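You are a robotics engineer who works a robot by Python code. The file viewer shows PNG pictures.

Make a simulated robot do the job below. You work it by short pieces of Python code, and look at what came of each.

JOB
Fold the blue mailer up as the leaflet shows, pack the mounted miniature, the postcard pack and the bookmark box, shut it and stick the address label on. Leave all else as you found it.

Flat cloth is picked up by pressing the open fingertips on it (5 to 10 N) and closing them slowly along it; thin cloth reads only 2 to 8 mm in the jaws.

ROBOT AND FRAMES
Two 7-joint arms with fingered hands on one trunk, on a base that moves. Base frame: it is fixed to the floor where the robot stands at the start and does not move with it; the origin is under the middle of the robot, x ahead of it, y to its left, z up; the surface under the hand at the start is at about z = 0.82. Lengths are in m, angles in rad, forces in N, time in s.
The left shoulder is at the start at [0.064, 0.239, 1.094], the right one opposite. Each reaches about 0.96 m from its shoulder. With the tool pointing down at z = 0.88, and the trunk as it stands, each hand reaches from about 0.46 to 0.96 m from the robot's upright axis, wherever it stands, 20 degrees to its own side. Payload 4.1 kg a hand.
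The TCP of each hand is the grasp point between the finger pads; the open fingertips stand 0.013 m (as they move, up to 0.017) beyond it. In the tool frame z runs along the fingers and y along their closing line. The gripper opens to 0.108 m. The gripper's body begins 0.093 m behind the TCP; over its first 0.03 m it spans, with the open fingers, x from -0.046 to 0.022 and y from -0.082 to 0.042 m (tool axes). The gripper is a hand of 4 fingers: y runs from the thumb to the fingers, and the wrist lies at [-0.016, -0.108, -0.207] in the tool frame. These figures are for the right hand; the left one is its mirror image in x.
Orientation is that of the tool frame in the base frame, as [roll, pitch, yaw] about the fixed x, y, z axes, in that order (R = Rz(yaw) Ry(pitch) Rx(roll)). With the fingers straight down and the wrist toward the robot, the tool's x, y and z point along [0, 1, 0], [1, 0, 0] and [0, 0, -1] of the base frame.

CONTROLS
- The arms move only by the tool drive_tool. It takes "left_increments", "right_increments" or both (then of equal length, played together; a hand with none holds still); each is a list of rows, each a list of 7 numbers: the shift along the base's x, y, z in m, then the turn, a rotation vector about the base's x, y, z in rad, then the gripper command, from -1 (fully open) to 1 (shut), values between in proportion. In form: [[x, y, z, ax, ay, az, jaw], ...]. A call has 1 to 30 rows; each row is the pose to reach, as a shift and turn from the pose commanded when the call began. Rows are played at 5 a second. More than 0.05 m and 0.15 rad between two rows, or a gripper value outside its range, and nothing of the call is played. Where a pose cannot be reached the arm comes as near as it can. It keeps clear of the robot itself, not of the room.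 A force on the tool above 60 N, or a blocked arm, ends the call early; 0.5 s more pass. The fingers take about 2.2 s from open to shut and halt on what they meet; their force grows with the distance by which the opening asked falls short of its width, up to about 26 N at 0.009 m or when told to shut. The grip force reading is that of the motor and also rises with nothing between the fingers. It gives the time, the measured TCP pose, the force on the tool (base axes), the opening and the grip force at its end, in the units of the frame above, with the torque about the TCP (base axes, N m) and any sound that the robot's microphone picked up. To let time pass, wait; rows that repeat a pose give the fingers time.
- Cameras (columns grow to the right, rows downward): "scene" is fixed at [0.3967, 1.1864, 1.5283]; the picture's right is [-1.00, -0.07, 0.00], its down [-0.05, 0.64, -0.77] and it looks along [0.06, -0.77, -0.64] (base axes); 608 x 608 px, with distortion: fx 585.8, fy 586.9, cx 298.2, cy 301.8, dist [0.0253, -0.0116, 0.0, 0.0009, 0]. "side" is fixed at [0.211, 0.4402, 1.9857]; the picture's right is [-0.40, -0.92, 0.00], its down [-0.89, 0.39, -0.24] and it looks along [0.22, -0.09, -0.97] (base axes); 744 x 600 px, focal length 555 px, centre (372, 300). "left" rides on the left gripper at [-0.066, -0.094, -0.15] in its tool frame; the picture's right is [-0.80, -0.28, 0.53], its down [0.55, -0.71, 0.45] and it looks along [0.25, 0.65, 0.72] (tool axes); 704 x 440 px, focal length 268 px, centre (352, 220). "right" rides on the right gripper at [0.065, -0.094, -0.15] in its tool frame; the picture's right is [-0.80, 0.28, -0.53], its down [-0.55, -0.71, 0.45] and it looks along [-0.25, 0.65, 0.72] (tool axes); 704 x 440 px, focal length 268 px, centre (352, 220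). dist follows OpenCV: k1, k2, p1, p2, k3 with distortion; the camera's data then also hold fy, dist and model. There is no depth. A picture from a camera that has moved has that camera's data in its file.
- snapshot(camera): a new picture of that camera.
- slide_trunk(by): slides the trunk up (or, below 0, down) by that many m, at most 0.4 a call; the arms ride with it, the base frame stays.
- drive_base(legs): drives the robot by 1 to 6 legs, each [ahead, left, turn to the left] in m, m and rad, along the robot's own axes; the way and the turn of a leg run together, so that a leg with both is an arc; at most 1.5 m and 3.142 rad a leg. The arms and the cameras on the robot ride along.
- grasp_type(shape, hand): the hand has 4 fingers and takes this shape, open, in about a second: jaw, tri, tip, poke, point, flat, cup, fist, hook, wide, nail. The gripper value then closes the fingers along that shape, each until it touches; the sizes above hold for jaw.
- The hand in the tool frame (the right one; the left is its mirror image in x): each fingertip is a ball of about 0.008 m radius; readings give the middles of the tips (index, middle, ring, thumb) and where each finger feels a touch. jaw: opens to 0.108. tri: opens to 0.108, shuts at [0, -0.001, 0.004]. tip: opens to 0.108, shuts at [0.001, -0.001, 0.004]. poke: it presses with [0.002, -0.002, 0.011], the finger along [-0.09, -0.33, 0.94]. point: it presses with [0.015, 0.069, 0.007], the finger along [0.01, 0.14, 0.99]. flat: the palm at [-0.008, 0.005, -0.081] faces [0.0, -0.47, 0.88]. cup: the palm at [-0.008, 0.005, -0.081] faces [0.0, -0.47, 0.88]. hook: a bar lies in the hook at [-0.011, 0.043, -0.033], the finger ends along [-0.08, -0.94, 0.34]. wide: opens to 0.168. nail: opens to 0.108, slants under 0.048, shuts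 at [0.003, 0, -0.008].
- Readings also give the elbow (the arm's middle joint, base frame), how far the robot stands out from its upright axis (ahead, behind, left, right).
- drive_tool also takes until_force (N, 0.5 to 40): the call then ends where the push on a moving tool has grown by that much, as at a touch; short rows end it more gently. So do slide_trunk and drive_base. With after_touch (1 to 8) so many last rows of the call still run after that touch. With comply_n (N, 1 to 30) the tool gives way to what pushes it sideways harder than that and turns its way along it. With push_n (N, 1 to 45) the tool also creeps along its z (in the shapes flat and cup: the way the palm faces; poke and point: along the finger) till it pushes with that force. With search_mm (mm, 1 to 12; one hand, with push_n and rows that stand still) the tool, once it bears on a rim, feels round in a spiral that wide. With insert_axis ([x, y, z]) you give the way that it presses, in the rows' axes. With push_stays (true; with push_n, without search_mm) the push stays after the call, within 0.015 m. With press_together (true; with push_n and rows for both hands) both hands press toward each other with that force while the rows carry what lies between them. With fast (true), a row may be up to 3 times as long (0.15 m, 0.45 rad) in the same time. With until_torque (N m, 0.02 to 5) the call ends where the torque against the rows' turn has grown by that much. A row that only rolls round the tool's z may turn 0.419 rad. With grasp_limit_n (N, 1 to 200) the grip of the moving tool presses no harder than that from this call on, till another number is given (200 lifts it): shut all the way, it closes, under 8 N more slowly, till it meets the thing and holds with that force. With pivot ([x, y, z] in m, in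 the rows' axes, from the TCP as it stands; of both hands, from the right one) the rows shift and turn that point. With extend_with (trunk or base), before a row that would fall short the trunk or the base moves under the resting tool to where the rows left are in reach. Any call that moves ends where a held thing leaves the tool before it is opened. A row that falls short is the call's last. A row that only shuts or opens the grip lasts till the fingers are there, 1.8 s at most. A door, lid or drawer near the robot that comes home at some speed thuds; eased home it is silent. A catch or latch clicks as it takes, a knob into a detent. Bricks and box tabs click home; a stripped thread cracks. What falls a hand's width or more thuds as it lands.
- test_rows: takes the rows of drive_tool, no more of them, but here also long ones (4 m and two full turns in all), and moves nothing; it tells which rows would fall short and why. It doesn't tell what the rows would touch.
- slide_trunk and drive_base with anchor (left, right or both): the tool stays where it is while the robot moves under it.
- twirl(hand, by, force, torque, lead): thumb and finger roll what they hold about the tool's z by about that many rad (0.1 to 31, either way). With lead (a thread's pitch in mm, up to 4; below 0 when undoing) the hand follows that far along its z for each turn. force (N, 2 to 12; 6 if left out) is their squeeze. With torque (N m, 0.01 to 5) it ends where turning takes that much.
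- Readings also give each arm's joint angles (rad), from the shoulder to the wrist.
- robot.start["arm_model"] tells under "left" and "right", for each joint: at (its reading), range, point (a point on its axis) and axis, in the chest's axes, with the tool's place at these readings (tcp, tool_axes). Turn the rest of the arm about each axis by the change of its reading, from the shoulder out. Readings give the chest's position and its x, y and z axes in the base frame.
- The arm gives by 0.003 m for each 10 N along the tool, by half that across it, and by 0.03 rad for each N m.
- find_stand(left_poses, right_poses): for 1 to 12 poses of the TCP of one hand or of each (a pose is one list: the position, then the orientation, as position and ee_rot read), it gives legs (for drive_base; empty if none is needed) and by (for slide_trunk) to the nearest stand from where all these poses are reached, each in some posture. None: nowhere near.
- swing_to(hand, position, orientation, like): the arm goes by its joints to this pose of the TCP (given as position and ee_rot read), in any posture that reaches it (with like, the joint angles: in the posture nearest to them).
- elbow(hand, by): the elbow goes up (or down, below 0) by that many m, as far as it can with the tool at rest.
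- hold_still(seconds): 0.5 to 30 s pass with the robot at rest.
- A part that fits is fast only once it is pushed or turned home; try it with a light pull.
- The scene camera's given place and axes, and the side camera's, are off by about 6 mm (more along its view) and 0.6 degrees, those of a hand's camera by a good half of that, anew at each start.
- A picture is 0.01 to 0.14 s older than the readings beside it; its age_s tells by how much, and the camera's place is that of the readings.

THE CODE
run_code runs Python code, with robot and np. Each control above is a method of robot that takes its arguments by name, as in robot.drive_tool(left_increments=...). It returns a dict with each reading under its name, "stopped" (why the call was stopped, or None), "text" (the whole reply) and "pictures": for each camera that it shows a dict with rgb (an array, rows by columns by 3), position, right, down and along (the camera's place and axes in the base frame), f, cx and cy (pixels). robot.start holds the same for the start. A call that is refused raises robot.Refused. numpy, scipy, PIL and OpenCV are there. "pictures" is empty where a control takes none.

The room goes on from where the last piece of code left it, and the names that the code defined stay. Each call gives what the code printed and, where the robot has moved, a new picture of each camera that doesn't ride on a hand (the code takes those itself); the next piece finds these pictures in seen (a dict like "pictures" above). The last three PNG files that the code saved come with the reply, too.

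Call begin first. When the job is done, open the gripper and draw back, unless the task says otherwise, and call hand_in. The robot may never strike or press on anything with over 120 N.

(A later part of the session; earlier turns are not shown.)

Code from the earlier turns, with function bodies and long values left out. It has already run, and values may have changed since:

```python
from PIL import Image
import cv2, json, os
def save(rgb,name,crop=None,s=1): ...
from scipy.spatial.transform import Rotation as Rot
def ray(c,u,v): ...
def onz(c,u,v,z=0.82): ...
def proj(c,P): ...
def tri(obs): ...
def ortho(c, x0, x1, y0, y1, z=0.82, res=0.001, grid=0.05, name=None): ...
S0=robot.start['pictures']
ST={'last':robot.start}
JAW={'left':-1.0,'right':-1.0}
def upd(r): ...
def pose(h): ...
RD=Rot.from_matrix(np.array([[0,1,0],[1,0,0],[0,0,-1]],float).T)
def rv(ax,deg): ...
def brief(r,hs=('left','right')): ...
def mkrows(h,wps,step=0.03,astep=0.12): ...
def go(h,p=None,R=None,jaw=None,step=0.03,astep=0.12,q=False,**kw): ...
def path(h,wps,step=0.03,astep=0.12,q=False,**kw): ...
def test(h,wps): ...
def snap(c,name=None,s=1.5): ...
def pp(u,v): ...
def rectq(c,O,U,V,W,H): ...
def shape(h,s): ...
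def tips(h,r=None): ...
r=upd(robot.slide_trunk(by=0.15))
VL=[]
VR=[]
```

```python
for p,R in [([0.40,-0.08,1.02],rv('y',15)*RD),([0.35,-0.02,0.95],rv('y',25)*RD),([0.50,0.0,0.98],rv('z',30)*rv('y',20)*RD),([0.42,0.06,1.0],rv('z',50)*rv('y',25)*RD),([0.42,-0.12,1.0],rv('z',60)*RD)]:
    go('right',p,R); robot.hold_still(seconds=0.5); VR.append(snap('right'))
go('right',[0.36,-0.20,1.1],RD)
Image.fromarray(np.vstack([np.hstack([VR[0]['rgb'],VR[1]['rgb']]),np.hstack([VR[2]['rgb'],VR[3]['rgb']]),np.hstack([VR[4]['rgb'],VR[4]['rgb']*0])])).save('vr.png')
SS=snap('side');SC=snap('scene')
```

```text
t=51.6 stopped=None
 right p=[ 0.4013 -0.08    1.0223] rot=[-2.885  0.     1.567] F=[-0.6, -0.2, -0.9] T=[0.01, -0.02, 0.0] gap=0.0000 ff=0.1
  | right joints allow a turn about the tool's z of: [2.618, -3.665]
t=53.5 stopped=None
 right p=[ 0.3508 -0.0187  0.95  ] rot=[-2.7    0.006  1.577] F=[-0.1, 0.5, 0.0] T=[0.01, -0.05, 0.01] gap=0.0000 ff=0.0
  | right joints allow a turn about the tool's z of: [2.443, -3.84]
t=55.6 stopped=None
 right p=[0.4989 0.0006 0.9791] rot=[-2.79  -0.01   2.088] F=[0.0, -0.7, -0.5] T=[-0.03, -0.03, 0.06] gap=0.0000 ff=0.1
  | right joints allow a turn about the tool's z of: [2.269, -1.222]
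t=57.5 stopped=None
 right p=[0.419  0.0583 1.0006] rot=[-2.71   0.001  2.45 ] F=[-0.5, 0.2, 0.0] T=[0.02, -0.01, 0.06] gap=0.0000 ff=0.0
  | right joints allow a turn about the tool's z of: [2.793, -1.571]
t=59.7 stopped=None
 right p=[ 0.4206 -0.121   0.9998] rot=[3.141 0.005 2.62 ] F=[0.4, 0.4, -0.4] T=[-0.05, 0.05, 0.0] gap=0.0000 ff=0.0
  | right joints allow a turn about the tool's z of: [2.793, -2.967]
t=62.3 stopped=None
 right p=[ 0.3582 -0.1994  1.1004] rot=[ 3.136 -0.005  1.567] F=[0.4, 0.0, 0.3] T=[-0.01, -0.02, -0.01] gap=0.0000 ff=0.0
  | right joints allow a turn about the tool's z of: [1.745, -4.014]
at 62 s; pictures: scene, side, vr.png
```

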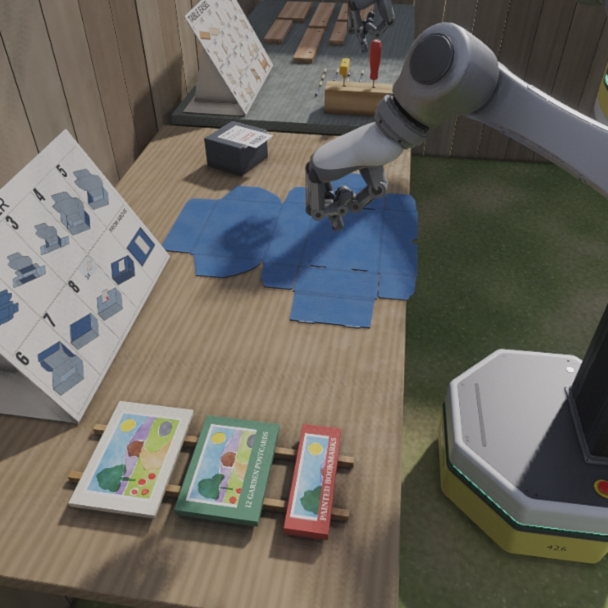

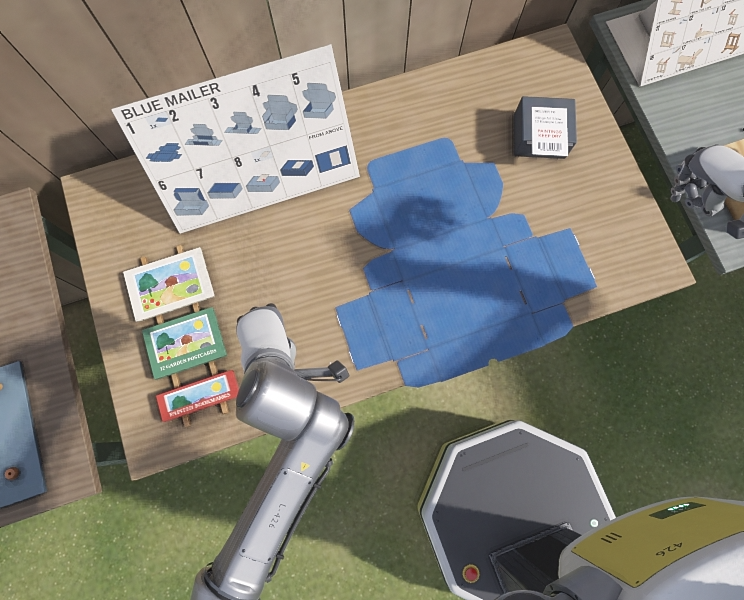

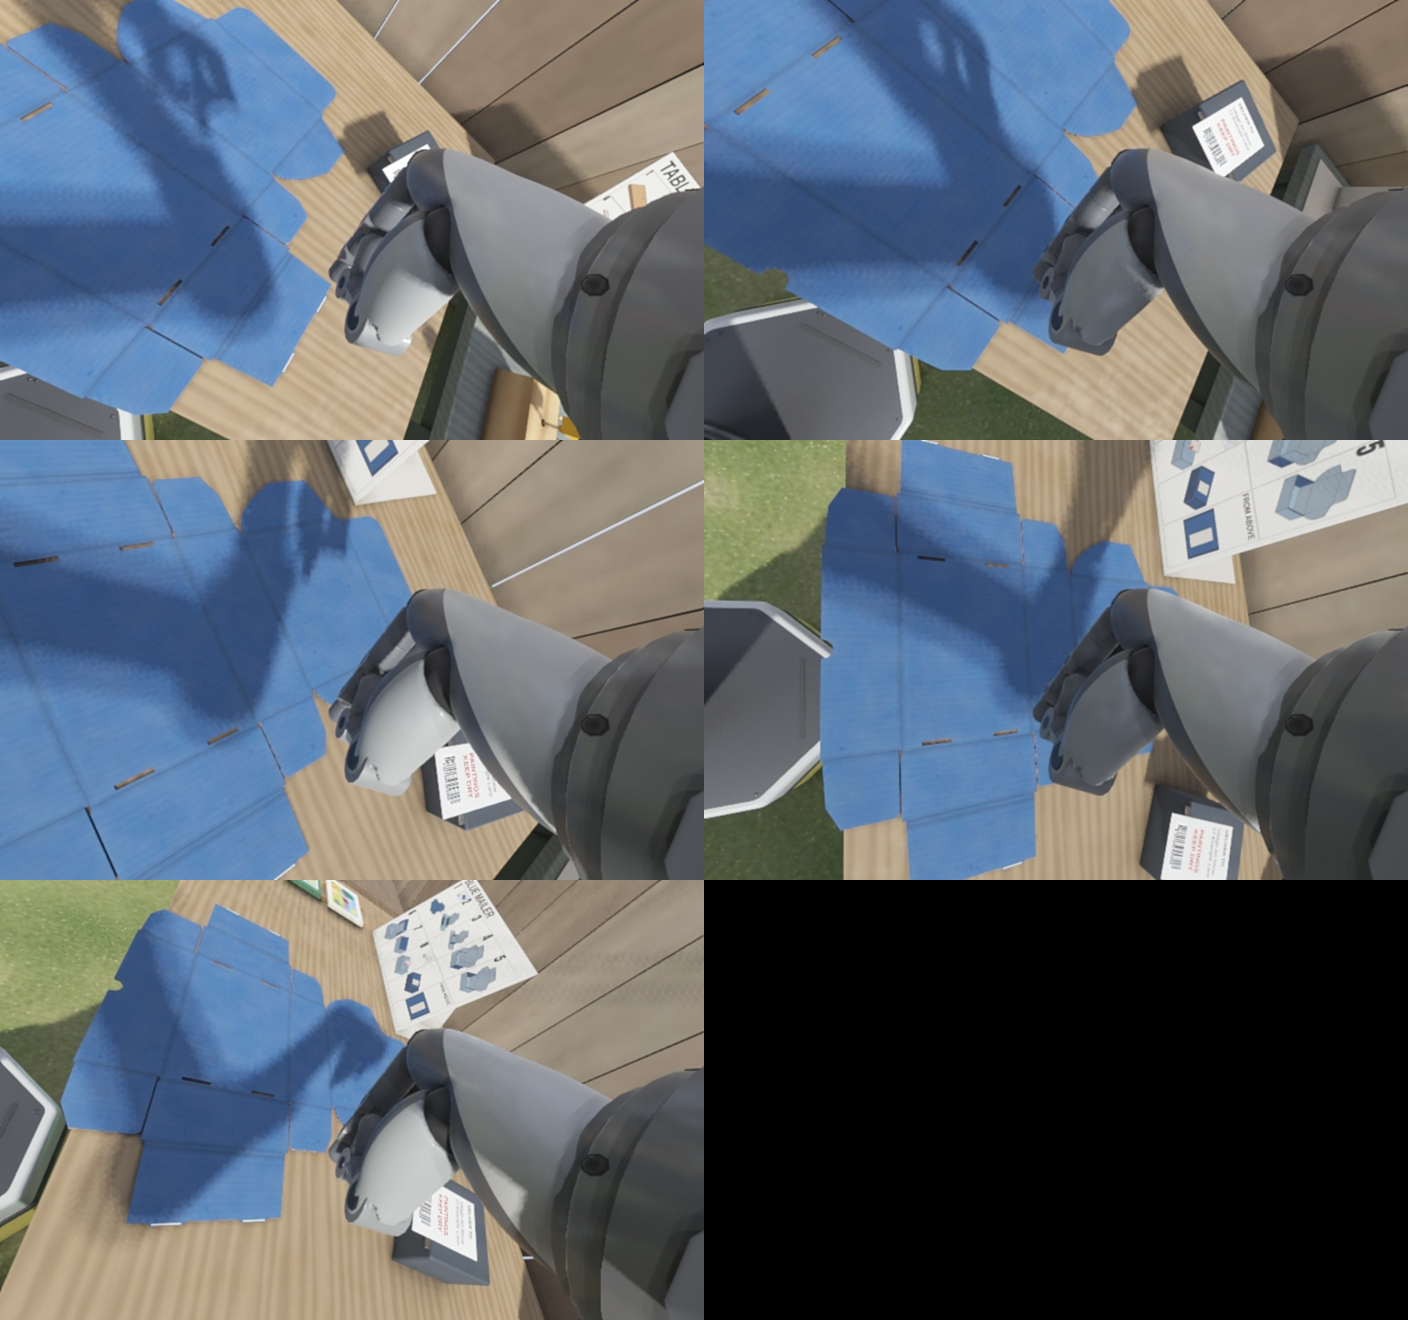

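```python
from scipy.spatial import cKDTree
from scipy.optimize import least_squares
def bluemask(rgb,k=4):
    im=cv2.resize(np.asarray(rgb).astype(np.float32),None,fx=k,fy=k,interpolation=cv2.INTER_CUBIC)
    s=(im[...,2]-im[...,0])/(im.sum(2)+20)
    return s
def contour_pts(c,k=4,th=0.085):
    s=bluemask(c['rgb'],k); m=(s>th).astype(np.uint8)
    cs,_=cv2.findContours(m,cv2.RETR_EXTERNAL,cv2.CHAIN_APPROX_NONE)
    cc=max(cs,key=cv2.contourArea)[:,0,:].astype(float)
    from scipy.ndimage import gaussian_filter1d as g
    cc=g(cc,3,axis=0,mode='wrap')
    t=np.roll(cc,-4,0)-np.roll(cc,4,0); t/=np.linalg.norm(t,axis=1,keepdims=True)+1e-9
    n=np.stack([-t[:,1],t[:,0]],1)
    H,W=s.shape
    def samp(P): return s[np.clip(P[:,1],0,H-1).astype(int),np.clip(P[:,0],0,W-1).astype(int)]
    a=samp(cc+n*4*k); b=samp(cc-n*4*k)
    ok=(np.minimum(a,b)<-0.05)&(np.maximum(a,b)>0.14)&(cc[:,0]>3*k)&(cc[:,0]<W-3*k)&(cc[:,1]>3*k)&(cc[:,1]<H-3*k)
    P=(cc+0.5)/k-0.5
    return P[ok][::6]
def corr(c,x):
    Rm=np.stack([c['right'],c['down'],c['along']],1); 
    U_,_,Vt=np.linalg.svd(Rm); Rm=U_@Vt
    R2=Rm@Rot.from_rotvec(x[3:6]).as_matrix()
    d=dict(c); d['position']=np.array(c['position'])+Rm@x[:3]; d['right'],d['down'],d['along']=R2.T
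    return d
def normpts(c,P):
    fy=c.get('fy',c['f'])
    if 'dist' in c:
        K=np.array([[c['f'],0,c['cx']],[0,fy,c['cy']],[0,0,1]])
        return cv2.undistortPoints(P.reshape(-1,1,2).astype(float),K,np.array(c['dist']))[:,0]
    return np.stack([(P[:,0]-c['cx'])/c['f'],(P[:,1]-c['cy'])/fy],1)
def backz(c,N,z):
    d=np.array(c['along'])+N[:,:1]*np.array(c['right'])+N[:,1:]*np.array(c['down'])
    o=np.array(c['position']); return o+d*((z-o[2])/d[:,2:3])
views=[(0,v) for v in VL]+[(1,v) for v in VR]+[(2,SS),(3,S0['scene']),(3,SC)]
NP=[normpts(v,contour_pts(v)) for _,v in views]; print([len(n) for n in NP])
ZB=0.8215
def allpts(x): return [backz(corr(v,x[6*i:6*i+6]),n,ZB)[:,:2] for (i,v),n in zip(views,NP)]
x=np.zeros(24)
def draw(x,name):
    im=np.zeros((1200,1300,3),np.uint8)
    for (i,v),P in zip(views,allpts(x)):
        col=[(255,80,80),(80,255,80),(255,255,0),(80,200,255)][i]
        for p in P: cv2.circle(im,(int((0.46-p[1])*2000),int((0.81-p[0])*2000)),0,col,1)
    Image.fromarray(im).save(name)
draw(x,'c0.png')
rng=np.random.default_rng(0)
for it,thr in enumerate([0.04,0.03,0.02,0.015,0.01,0.008,0.006,0.004,0.004,0.003,0.003]):
    PP=allpts(x); pairs=[]
    for b in range(len(views)):
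        T=cKDTree(PP[b]); 
        _,nn=T.query(PP[b],k=5); Q=PP[b][nn]-PP[b][nn].mean(1,keepdims=True)
        w,V_=np.linalg.eigh(np.einsum('nki,nkj->nij',Q,Q)); nrm=V_[:,:,0]; good=w[:,0]<0.1*w[:,1]
        for a in range(len(views)):
            if a==b or (views[b][0]>=2 and it<3): continue
            ia=np.arange(0,len(PP[a]),3); d,j=T.query(PP[a][ia]); ok=(d<thr)&good[j]
            pairs.append((a,ia[ok],b,j[ok],nrm[j[ok]]))
    def res(x):
        PP=allpts(x); r=[((PP[a][ia]-PP[b][j])*n).sum(1)/0.001 for a,ia,b,j,n in pairs]
        pr=np.concatenate([x[6*i:6*i+6]/np.array([s]*3+[t]*3) for i,(s,t) in enumerate([(0.003,0.006),(0.003,0.006),(0.007,0.01),(0.007,0.01)])])
        r=np.concatenate(r); r=np.sign(r)*np.sqrt(2*np.log1p(r*r/2/ (thr/0.003)**2))*(thr/0.003)
        return np.concatenate([r,pr*8])
    s=least_squares(res,x,x_scale=0.01,max_nfev=6); x=s.x
print(x.reshape(4,6), np.sqrt(np.mean(s.fun**2)))
draw(x,'c1.png')
```

```text
[506, 347, 416, 609, 713, 556, 332, 399, 605, 651, 579, 415, 407]
[[ 0.0045 -0.0011  0.0072 -0.0019  0.0098 -0.0034]
 [ 0.0038  0.0005 -0.003  -0.0015  0.0042  0.0045]
 [-0.002   0.0015  0.0012 -0.0061  0.0041  0.0031]
 [-0.0029 -0.0021  0.0148 -0.0126 -0.006   0.0036]] 0.7610166014490121
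at 62 s; pictures: c0.png, c1.png
```

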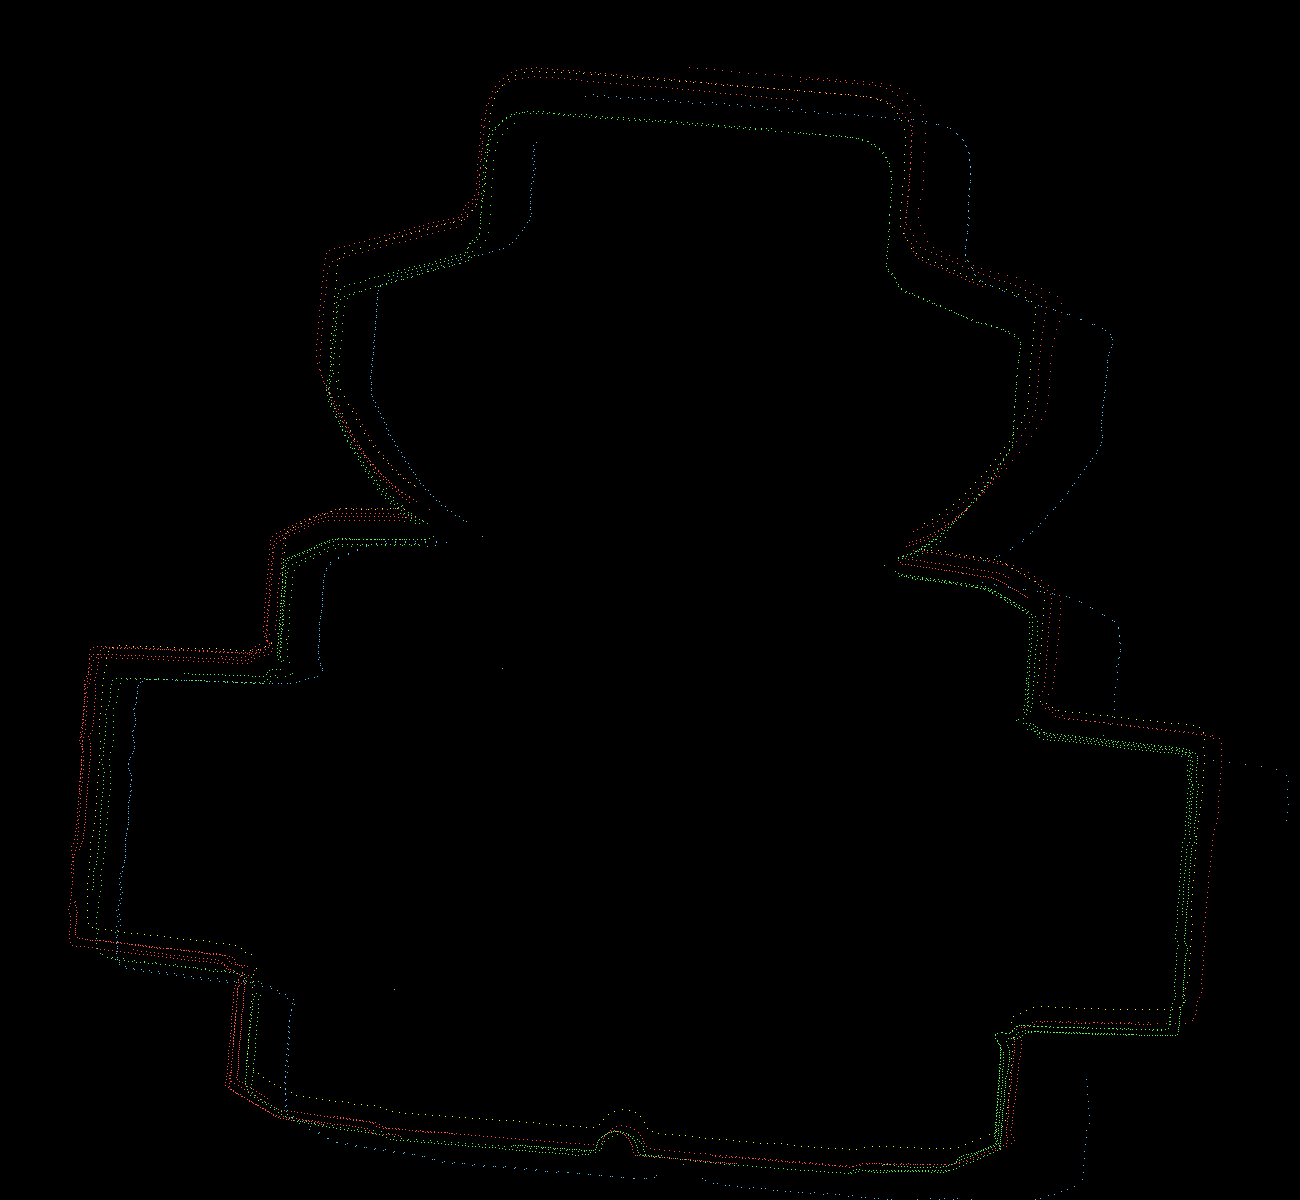

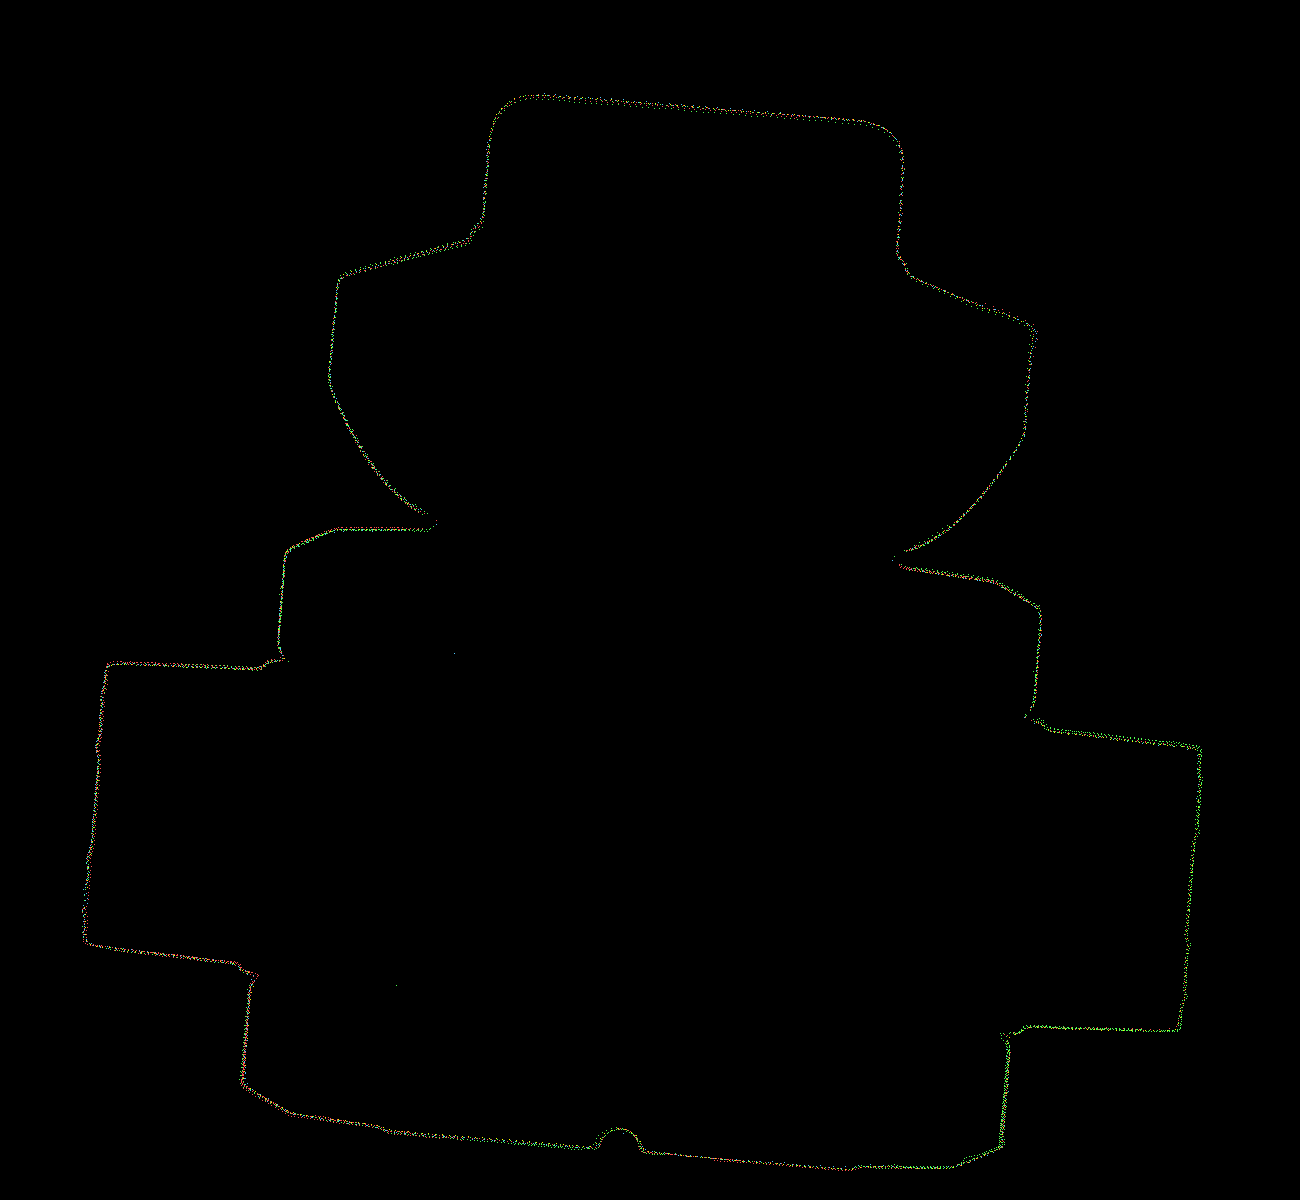

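```python
XC={k:x[6*i:6*i+6].copy() for i,k in enumerate(['left','right','side','scene'])}
def snap(c,name=None,s=1.5):
    p=corr(robot.snapshot(camera=c)['pictures'][c],XC[c]); p['name']=c
    if name: save(p['rgb'],name,s=s)
    return p
VLc=[corr(v,XC['left']) for v in VL];VRc=[corr(v,XC['right']) for v in VR]; SSc=corr(SS,XC['side']); SCc=corr(SC,XC['scene'])
# blank frame
class Fr:
    def __init__(s,o,deg): s.o=np.array(o,float); s.deg=deg; s.R=rv('z',deg)
    def w(s,*p):
        p=np.array(p[0] if len(p)==1 else p,float); return s.o+s.R.apply(p)
    def l(s,p): return s.R.inv().apply(np.array(p,float)-s.o)
F=Fr([0.384,0.1390,0.82],-4.4)
def orthoF(c,F,x0,x1,y0,y1,z=0.0015,res=0.0005,grid=0.05,name=None):
    xs=np.arange(x1,x0,-res); ys=np.arange(y1,y0,-res)
    X,Y=np.meshgrid(xs,ys,indexing='ij')
    P=F.w(np.stack([X.ravel(),Y.ravel(),np.full(X.size,z)],1))
    uv=proj(c,P).astype(np.float32)
    uv[(P-c['position'])@c['along']<0.01]=-100
    im=cv2.remap(np.asarray(c['rgb']).astype(np.uint8),uv[:,0].reshape(X.shape),uv[:,1].reshape(X.shape),cv2.INTER_CUBIC)
    if grid:
        for x in np.arange(np.ceil(x0/grid)*grid,x1,grid):
            r=int(round((x1-x)/res)); cv2.putText(im,'%.2f'%x,(2,r+4),0,0.4,(255,255,0),1)
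            for y in np.arange(np.ceil(y0/grid)*grid,y1,grid):
                cc=int(round((y1-y)/res)); cv2.drawMarker(im,(cc,r),(255,255,0),cv2.MARKER_CROSS,5,1)
        for y in np.arange(np.ceil(y0/grid)*grid,y1,grid):
            cc=int(round((y1-y)/res)); cv2.putText(im,'%.2f'%y,(cc-14,12),0,0.4,(255,255,0),1)
    if name: Image.fromarray(im).save(name)
    return im
ims=np.array([orthoF(c,F,-0.18,0.42,-0.32,0.32,grid=0) for c in VLc+VRc+[SSc]]).astype(np.float32)
valid=(ims.sum(3)>10)
lg=np.log(ims.mean(3)+5); hp=np.array([l-cv2.GaussianBlur(l,(0,0),8) for l in lg])
bl=((ims[...,2]-ims[...,0])/(ims.sum(3)+20)>0.085)
bl=np.array([cv2.erode(cv2.morphologyEx(b.astype(np.uint8),cv2.MORPH_CLOSE,np.ones((15,15))),np.ones((5,5))) for b in bl]).astype(bool)
av=(hp*bl).sum(0)/np.maximum(bl.sum(0),1)
im=np.clip(160+av*900,0,255).astype(np.uint8); im[bl.sum(0)<2]=60
im=np.stack([im]*3,2).copy()
for xx in np.arange(-0.15,0.42,0.05):
    for yy in np.arange(-0.3,0.32,0.05): cv2.drawMarker(im,(int(round((0.32-yy)/0.0005)),int(round((0.42-xx)/0.0005))),(255,0,0),cv2.MARKER_CROSS,7,1)
Image.fromarray(im).save('av.png')
def mark(c,P,name=None,s=2,crop=None,lines=[],r=3):
    im=cv2.resize(np.asarray(c['rgb']).astype(np.uint8),None,fx=s,fy=s,interpolation=cv2.INTER_CUBIC)
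    def px(P): return np.round((proj(c,P)+0.5)*s-0.5).astype(int)
    if len(P):
        for p in px(P): cv2.circle(im,tuple(int(a) for a in p),r,(255,0,0),1)
    for Ln in lines:
        Ln=np.array(Ln); 
        if ((Ln-c['position'])@c['along']).min()<0.01: continue
        cv2.polylines(im,[px(Ln).astype(np.int32)],False,(255,255,0),1,cv2.LINE_AA)
    if crop: im=im[int(crop[1]*s):int(crop[3]*s),int(crop[0]*s):int(crop[2]*s)]
    if name: Image.fromarray(im).save(name)
    return im
a=mark(snap('left'),tips('left'),s=4,crop=(280,200,420,340));b=mark(snap('right'),tips('right'),s=4,crop=(280,200,420,340));c_=mark(snap('scene'),tips('left'),s=4,crop=(280,120,420,260))
Image.fromarray(np.hstack([a,b,c_])).save('t.png')
```

```text
at 62 s; pictures: av.png, t.png
```

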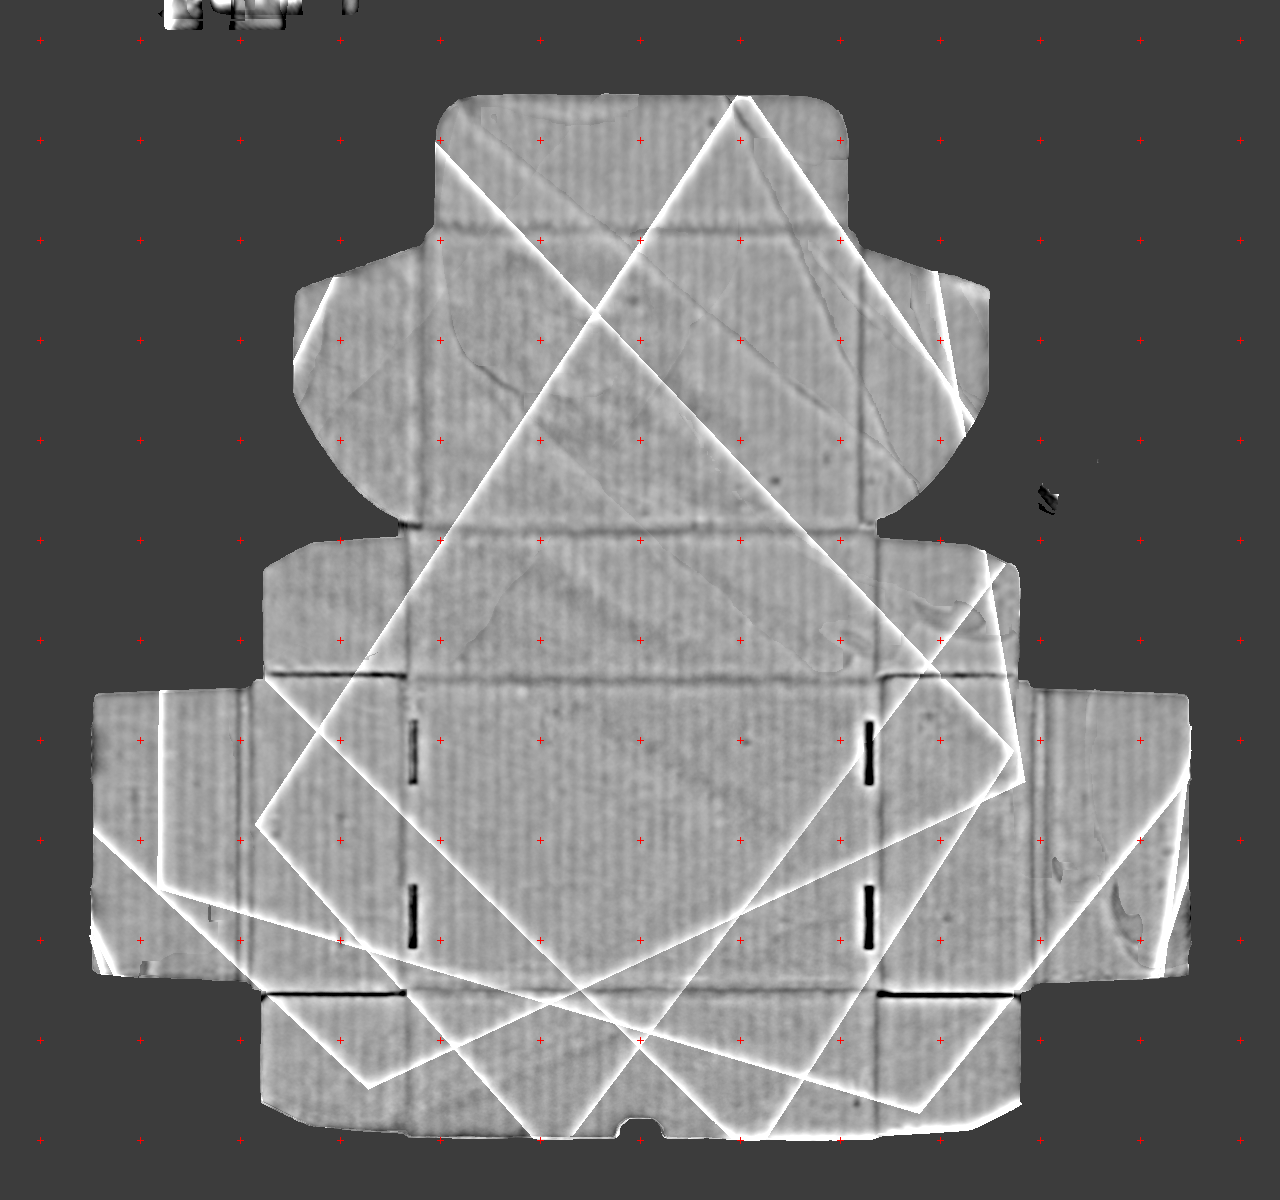

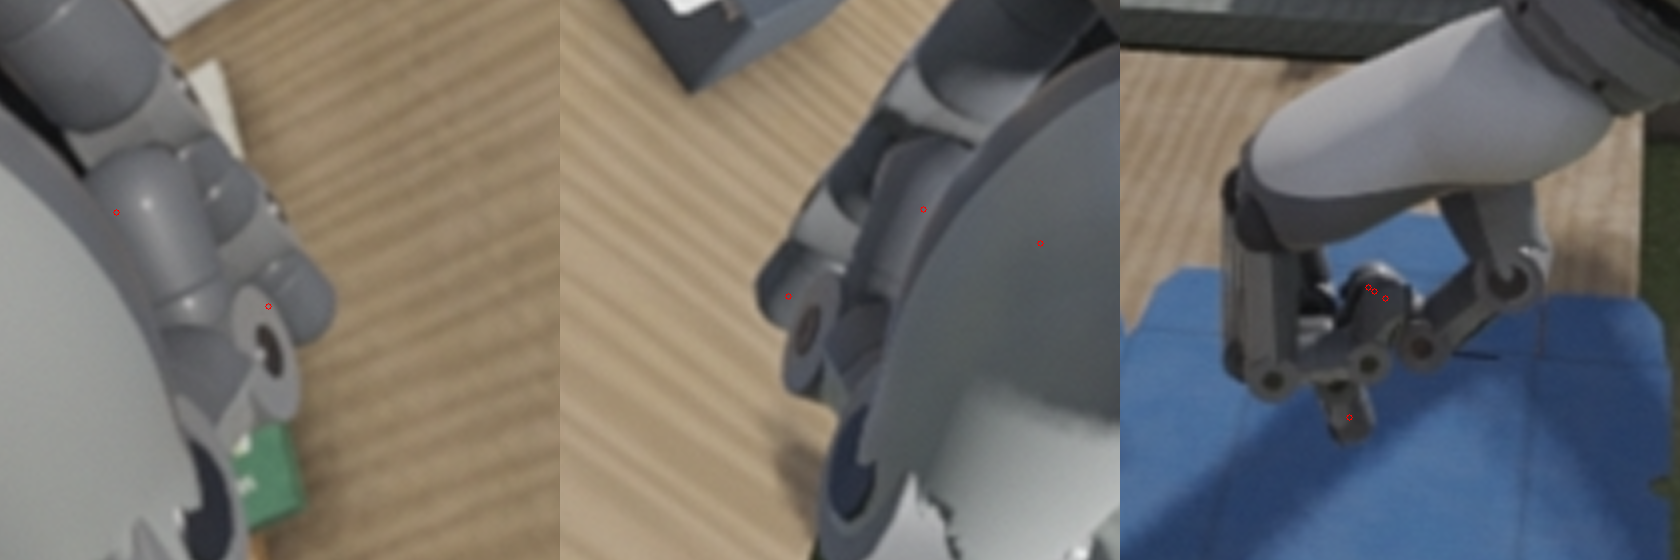

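```python
F=Fr(F.w(0.0025,-0.0005,0),-4.4); print(F.o)
al=SCc['along']; xt=-al; yt=-SCc['right']; zt=np.cross(xt,yt)
Rv=Rot.from_matrix(np.stack([xt,yt,zt],1))
pv=SCc['position']+0.55*al+0.04*zt
print(pv); test('left',[(pv,Rv)])
```

```text
[0.3865 0.1383 0.82  ]
[0.4327 0.7831 1.1328]
every row is in reach
left fingertips at the last pose, as now bent (base frame): [[0.434, 0.783, 1.129], [0.431, 0.757, 1.178], [0.426, 0.765, 1.195], [0.432, 0.75, 1.162]]
at 62 s; pictures: scene, side
```

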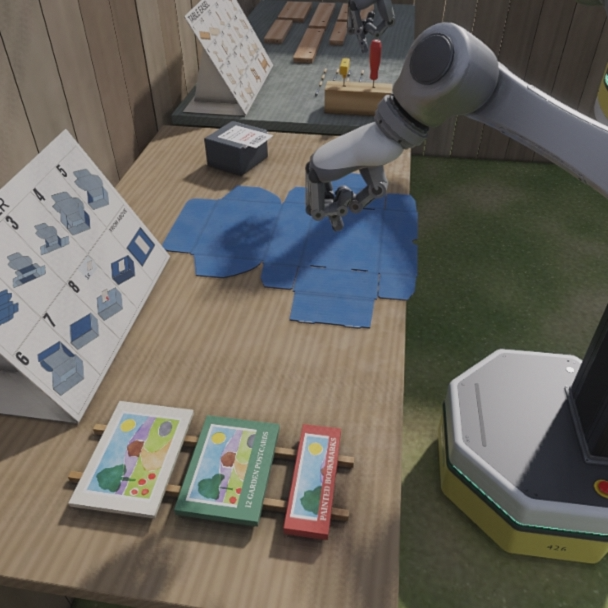

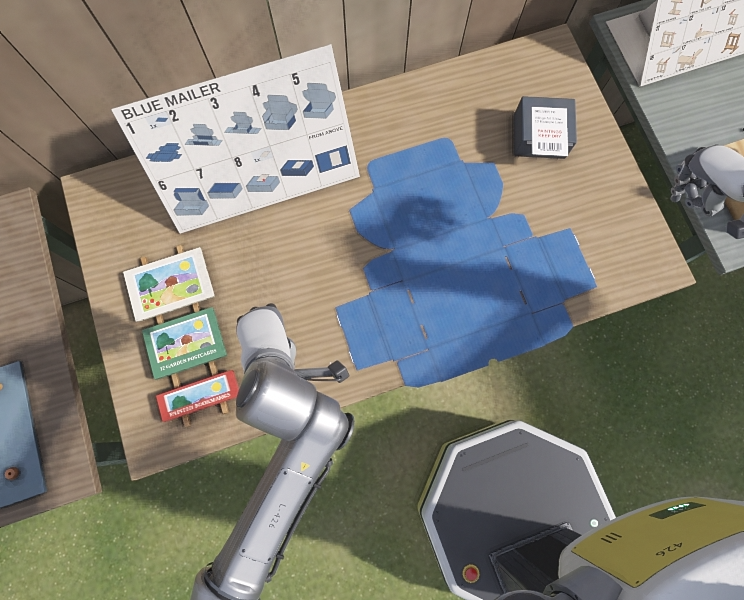

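```python
go('left',pv,Rv)
def jaw(h,j,n=2,**kw):
    rows=[[0,0,0,0,0,0,float(j)]]*n
    r=upd(robot.drive_tool(**{h+'_increments':rows},**kw)); JAW[h]=j; return r
def handview(label,h='left',res=0.0005):
    r=upd(robot.hold_still(seconds=0.8)); c=snap('scene'); p,R=pose(h)
    ys=np.arange(0.13,-0.11,-res); zs=np.arange(-0.16,0.03,res)
    Z,Y=np.meshgrid(zs,ys,indexing='ij')
    P=p+R.apply(np.stack([np.zeros(Y.size),Y.ravel(),Z.ravel()],1))
    uv=proj(c,P).astype(np.float32)
    im=cv2.remap(np.asarray(c['rgb']).astype(np.uint8),uv[:,0].reshape(Y.shape),uv[:,1].reshape(Y.shape),cv2.INTER_CUBIC)
    im=np.clip(255*(im/255.)**0.7,0,255).astype(np.uint8)
    for y in np.arange(-0.1,0.13,0.02):
        for z in np.arange(-0.14,0.03,0.02): cv2.drawMarker(im,(int(round((0.13-y)/res)),int(round((z+0.16)/res))),(255,255,0) if abs(y)+abs(z)>1e-6 else (0,255,0),cv2.MARKER_CROSS,4 if abs(y)+abs(z)>1e-6 else 14,1)
    for t in r[h+'_fingertips']: cv2.circle(im,(int(round((0.13-t[1])/res)),int(round((t[2]+0.16)/res))),2,(255,0,0),-1)
    cv2.putText(im,label,(5,20),0,0.7,(255,255,255),2); print(label,r[h+'_fingertips'],r[h+'_finger_gap'])
    return im
HV=[]
HV.append(handview('poke'))
shape('left','point'); HV.append(handview('point'))
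shape('left','flat'); HV.append(handview('flat'))
shape('left','hook'); HV.append(handview('hook'))
shape('left','jaw'); HV.append(handview('jaw open'))
jaw('left',0.3); HV.append(handview('jaw 0.3'))
jaw('left',1); HV.append(handview('jaw shut'))
shape('left','nail'); jaw('left',0.3); HV.append(handview('nail 0.3'))
jaw('left',0.7); HV.append(handview('nail 0.7'))
Image.fromarray(np.vstack([np.hstack(HV[i:i+3]) for i in (0,3,6)])).save('hv.png')
```

```text
t=64.8 stopped=None
 left p=[0.4343 0.7841 1.1322] rot=[-3.141 -0.7    1.644] F=[0.9, -0.1, 0.2] T=[0.0, 0.01, -0.03] gap=0.0000 ff=0.1
  | left joints allow a turn about the tool's z of: [3.491, -3.316]
poke [[-0.0018, 0.0011, 0.0027], [0.0096, -0.0046, -0.0512], [0.0271, -0.0078, -0.059], [-0.0062, -0.0028, -0.0435]] 0.0
left point tips [[-0.0143, 0.0637, 0.0027], [0.011, -0.0089, -0.0546], [0.026, -0.0119, -0.062], [-0.0107, 0.0343, -0.0282]] gap 0.0
point [[-0.0143, 0.0637, 0.0027], [0.0107, -0.0073, -0.0579], [0.0275, -0.01, -0.0681], [-0.0116, 0.0345, -0.0277]] 0.0
left flat tips [[-0.012, 0.0989, -0.0198], [0.0118, 0.1117, -0.0168], [0.0346, 0.0962, -0.0171], [-0.0136, 0.0535, -0.0294]] gap 0.0
flat [[-0.0121, 0.1005, -0.0218], [0.0123, 0.1139, -0.0217], [0.0349, 0.1048, -0.0261], [-0.0142, 0.0536, -0.0295]] 0.0
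left hook tips [[-0.009, 0.0526, -0.011], [0.011, 0.044, -0.0078], [0.0307, 0.0373, -0.0166], [-0.0126, 0.047, -0.0241]] gap 0.04
hook [[-0.009, 0.0526, -0.011], [0.0106, 0.0402, -0.0119], [0.03, 0.0331, -0.0164], [-0.0119, 0.0459, -0.023]] 0.04
left jaw tips [[-0.009, 0.0619, 0.0035], [0.0098, 0.0602, 0.004], [0.028, 0.0601, 0.0006], [0.0064, -0.0552, 0.0034]] gap 0.1014
jaw open [[-0.0095, 0.0612, 0.0042], [0.0083, 0.0613, 0.0035], [0.0281, 0.0626, 0.0005], [0.0064, -0.0611, 0.0026]] 0.103
jaw 0.3 [[-0.0091, 0.025, 0.0034], [0.0094, 0.0275, 0.004], [0.0281, 0.027, 0.0001], [0.0029, -0.0271, 0.0029]] 0.037
jaw shut [[-0.0097, 0.0073, 0.0054], [0.0103, -0.0025, 0.0009], [0.0281, 0.0039, 0.001], [-0.0033, 0.0008, 0.0015]] 0.0
left nail tips [[-0.0011, 0.0569, 0.0047], [0.01, -0.0056, -0.0502], [0.0263, -0.0074, -0.0581], [0.0069, -0.057, 0.0028]] gap 0.1041
nail 0.3 [[-0.0011, 0.0258, -0.0084], [0.0091, -0.0043, -0.0505], [0.0272, -0.0078, -0.0601], [0.0008, -0.0269, -0.0079]] 0.0373
nail 0.7 [[-0.0017, 0.0163, -0.0073], [0.0091, -0.0043, -0.0505], [0.027, -0.0087, -0.0591], [-0.0006, -0.0165, -0.0098]] 0.0149
at 85 s; pictures: scene, side, hv.png
```

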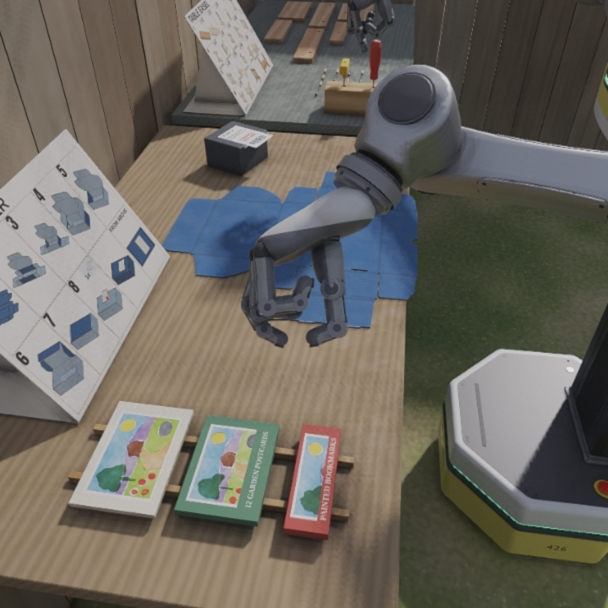

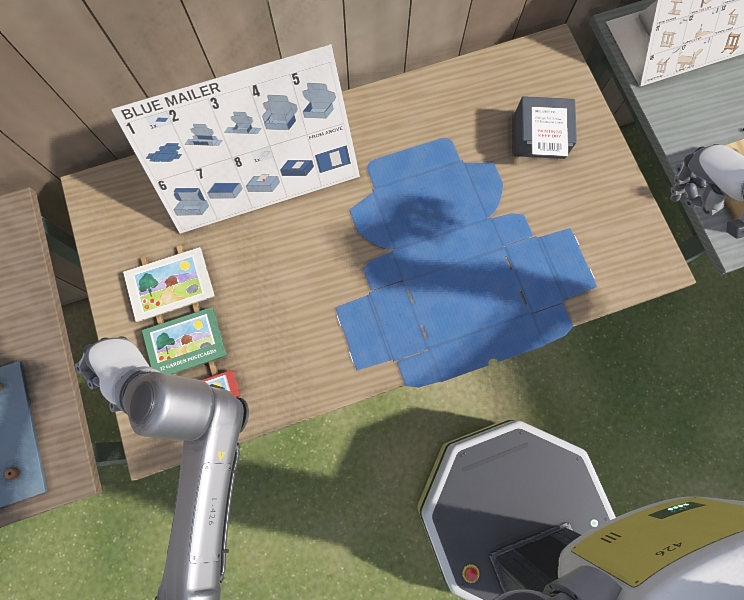

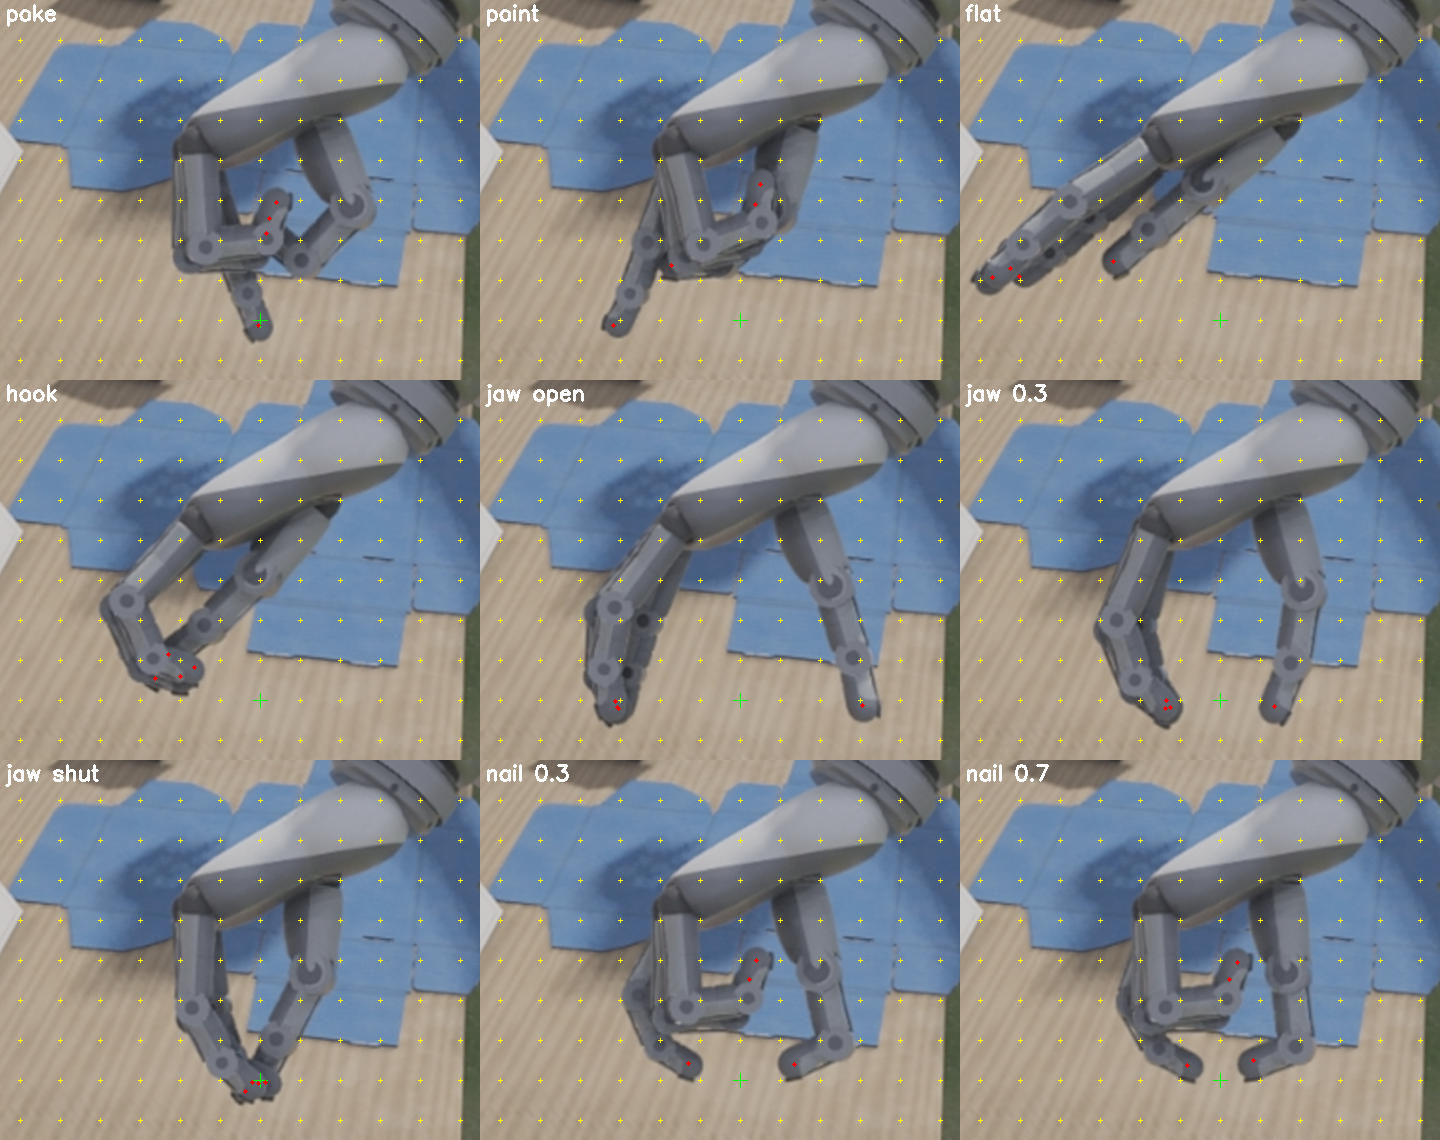

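```python
RF=F.R*RD
shape('left','point')
go('left',[0.40,0.50,1.05],RD,q=True)
SSc=snap('side')
a=orthoF(SSc,F,-0.2,0.55,-0.5,0.8,z=0,res=0.001,name='o1.png')
a=orthoF(VRc[3],F,-0.2,-0.0,-0.32,0.32,z=0); b=orthoF(VLc[3],F,-0.2,-0.0,-0.32,0.32,z=0)
Image.fromarray(np.vstack([a,b])).save('o2.png')
```

```text
left point tips [[-0.0154, 0.0697, -0.0012], [0.0115, -0.009, -0.0552], [0.0271, -0.0109, -0.0625], [-0.0118, 0.0347, -0.0284]] gap 0.0
at 89 s; pictures: scene, side, o1.png, o2.png
```

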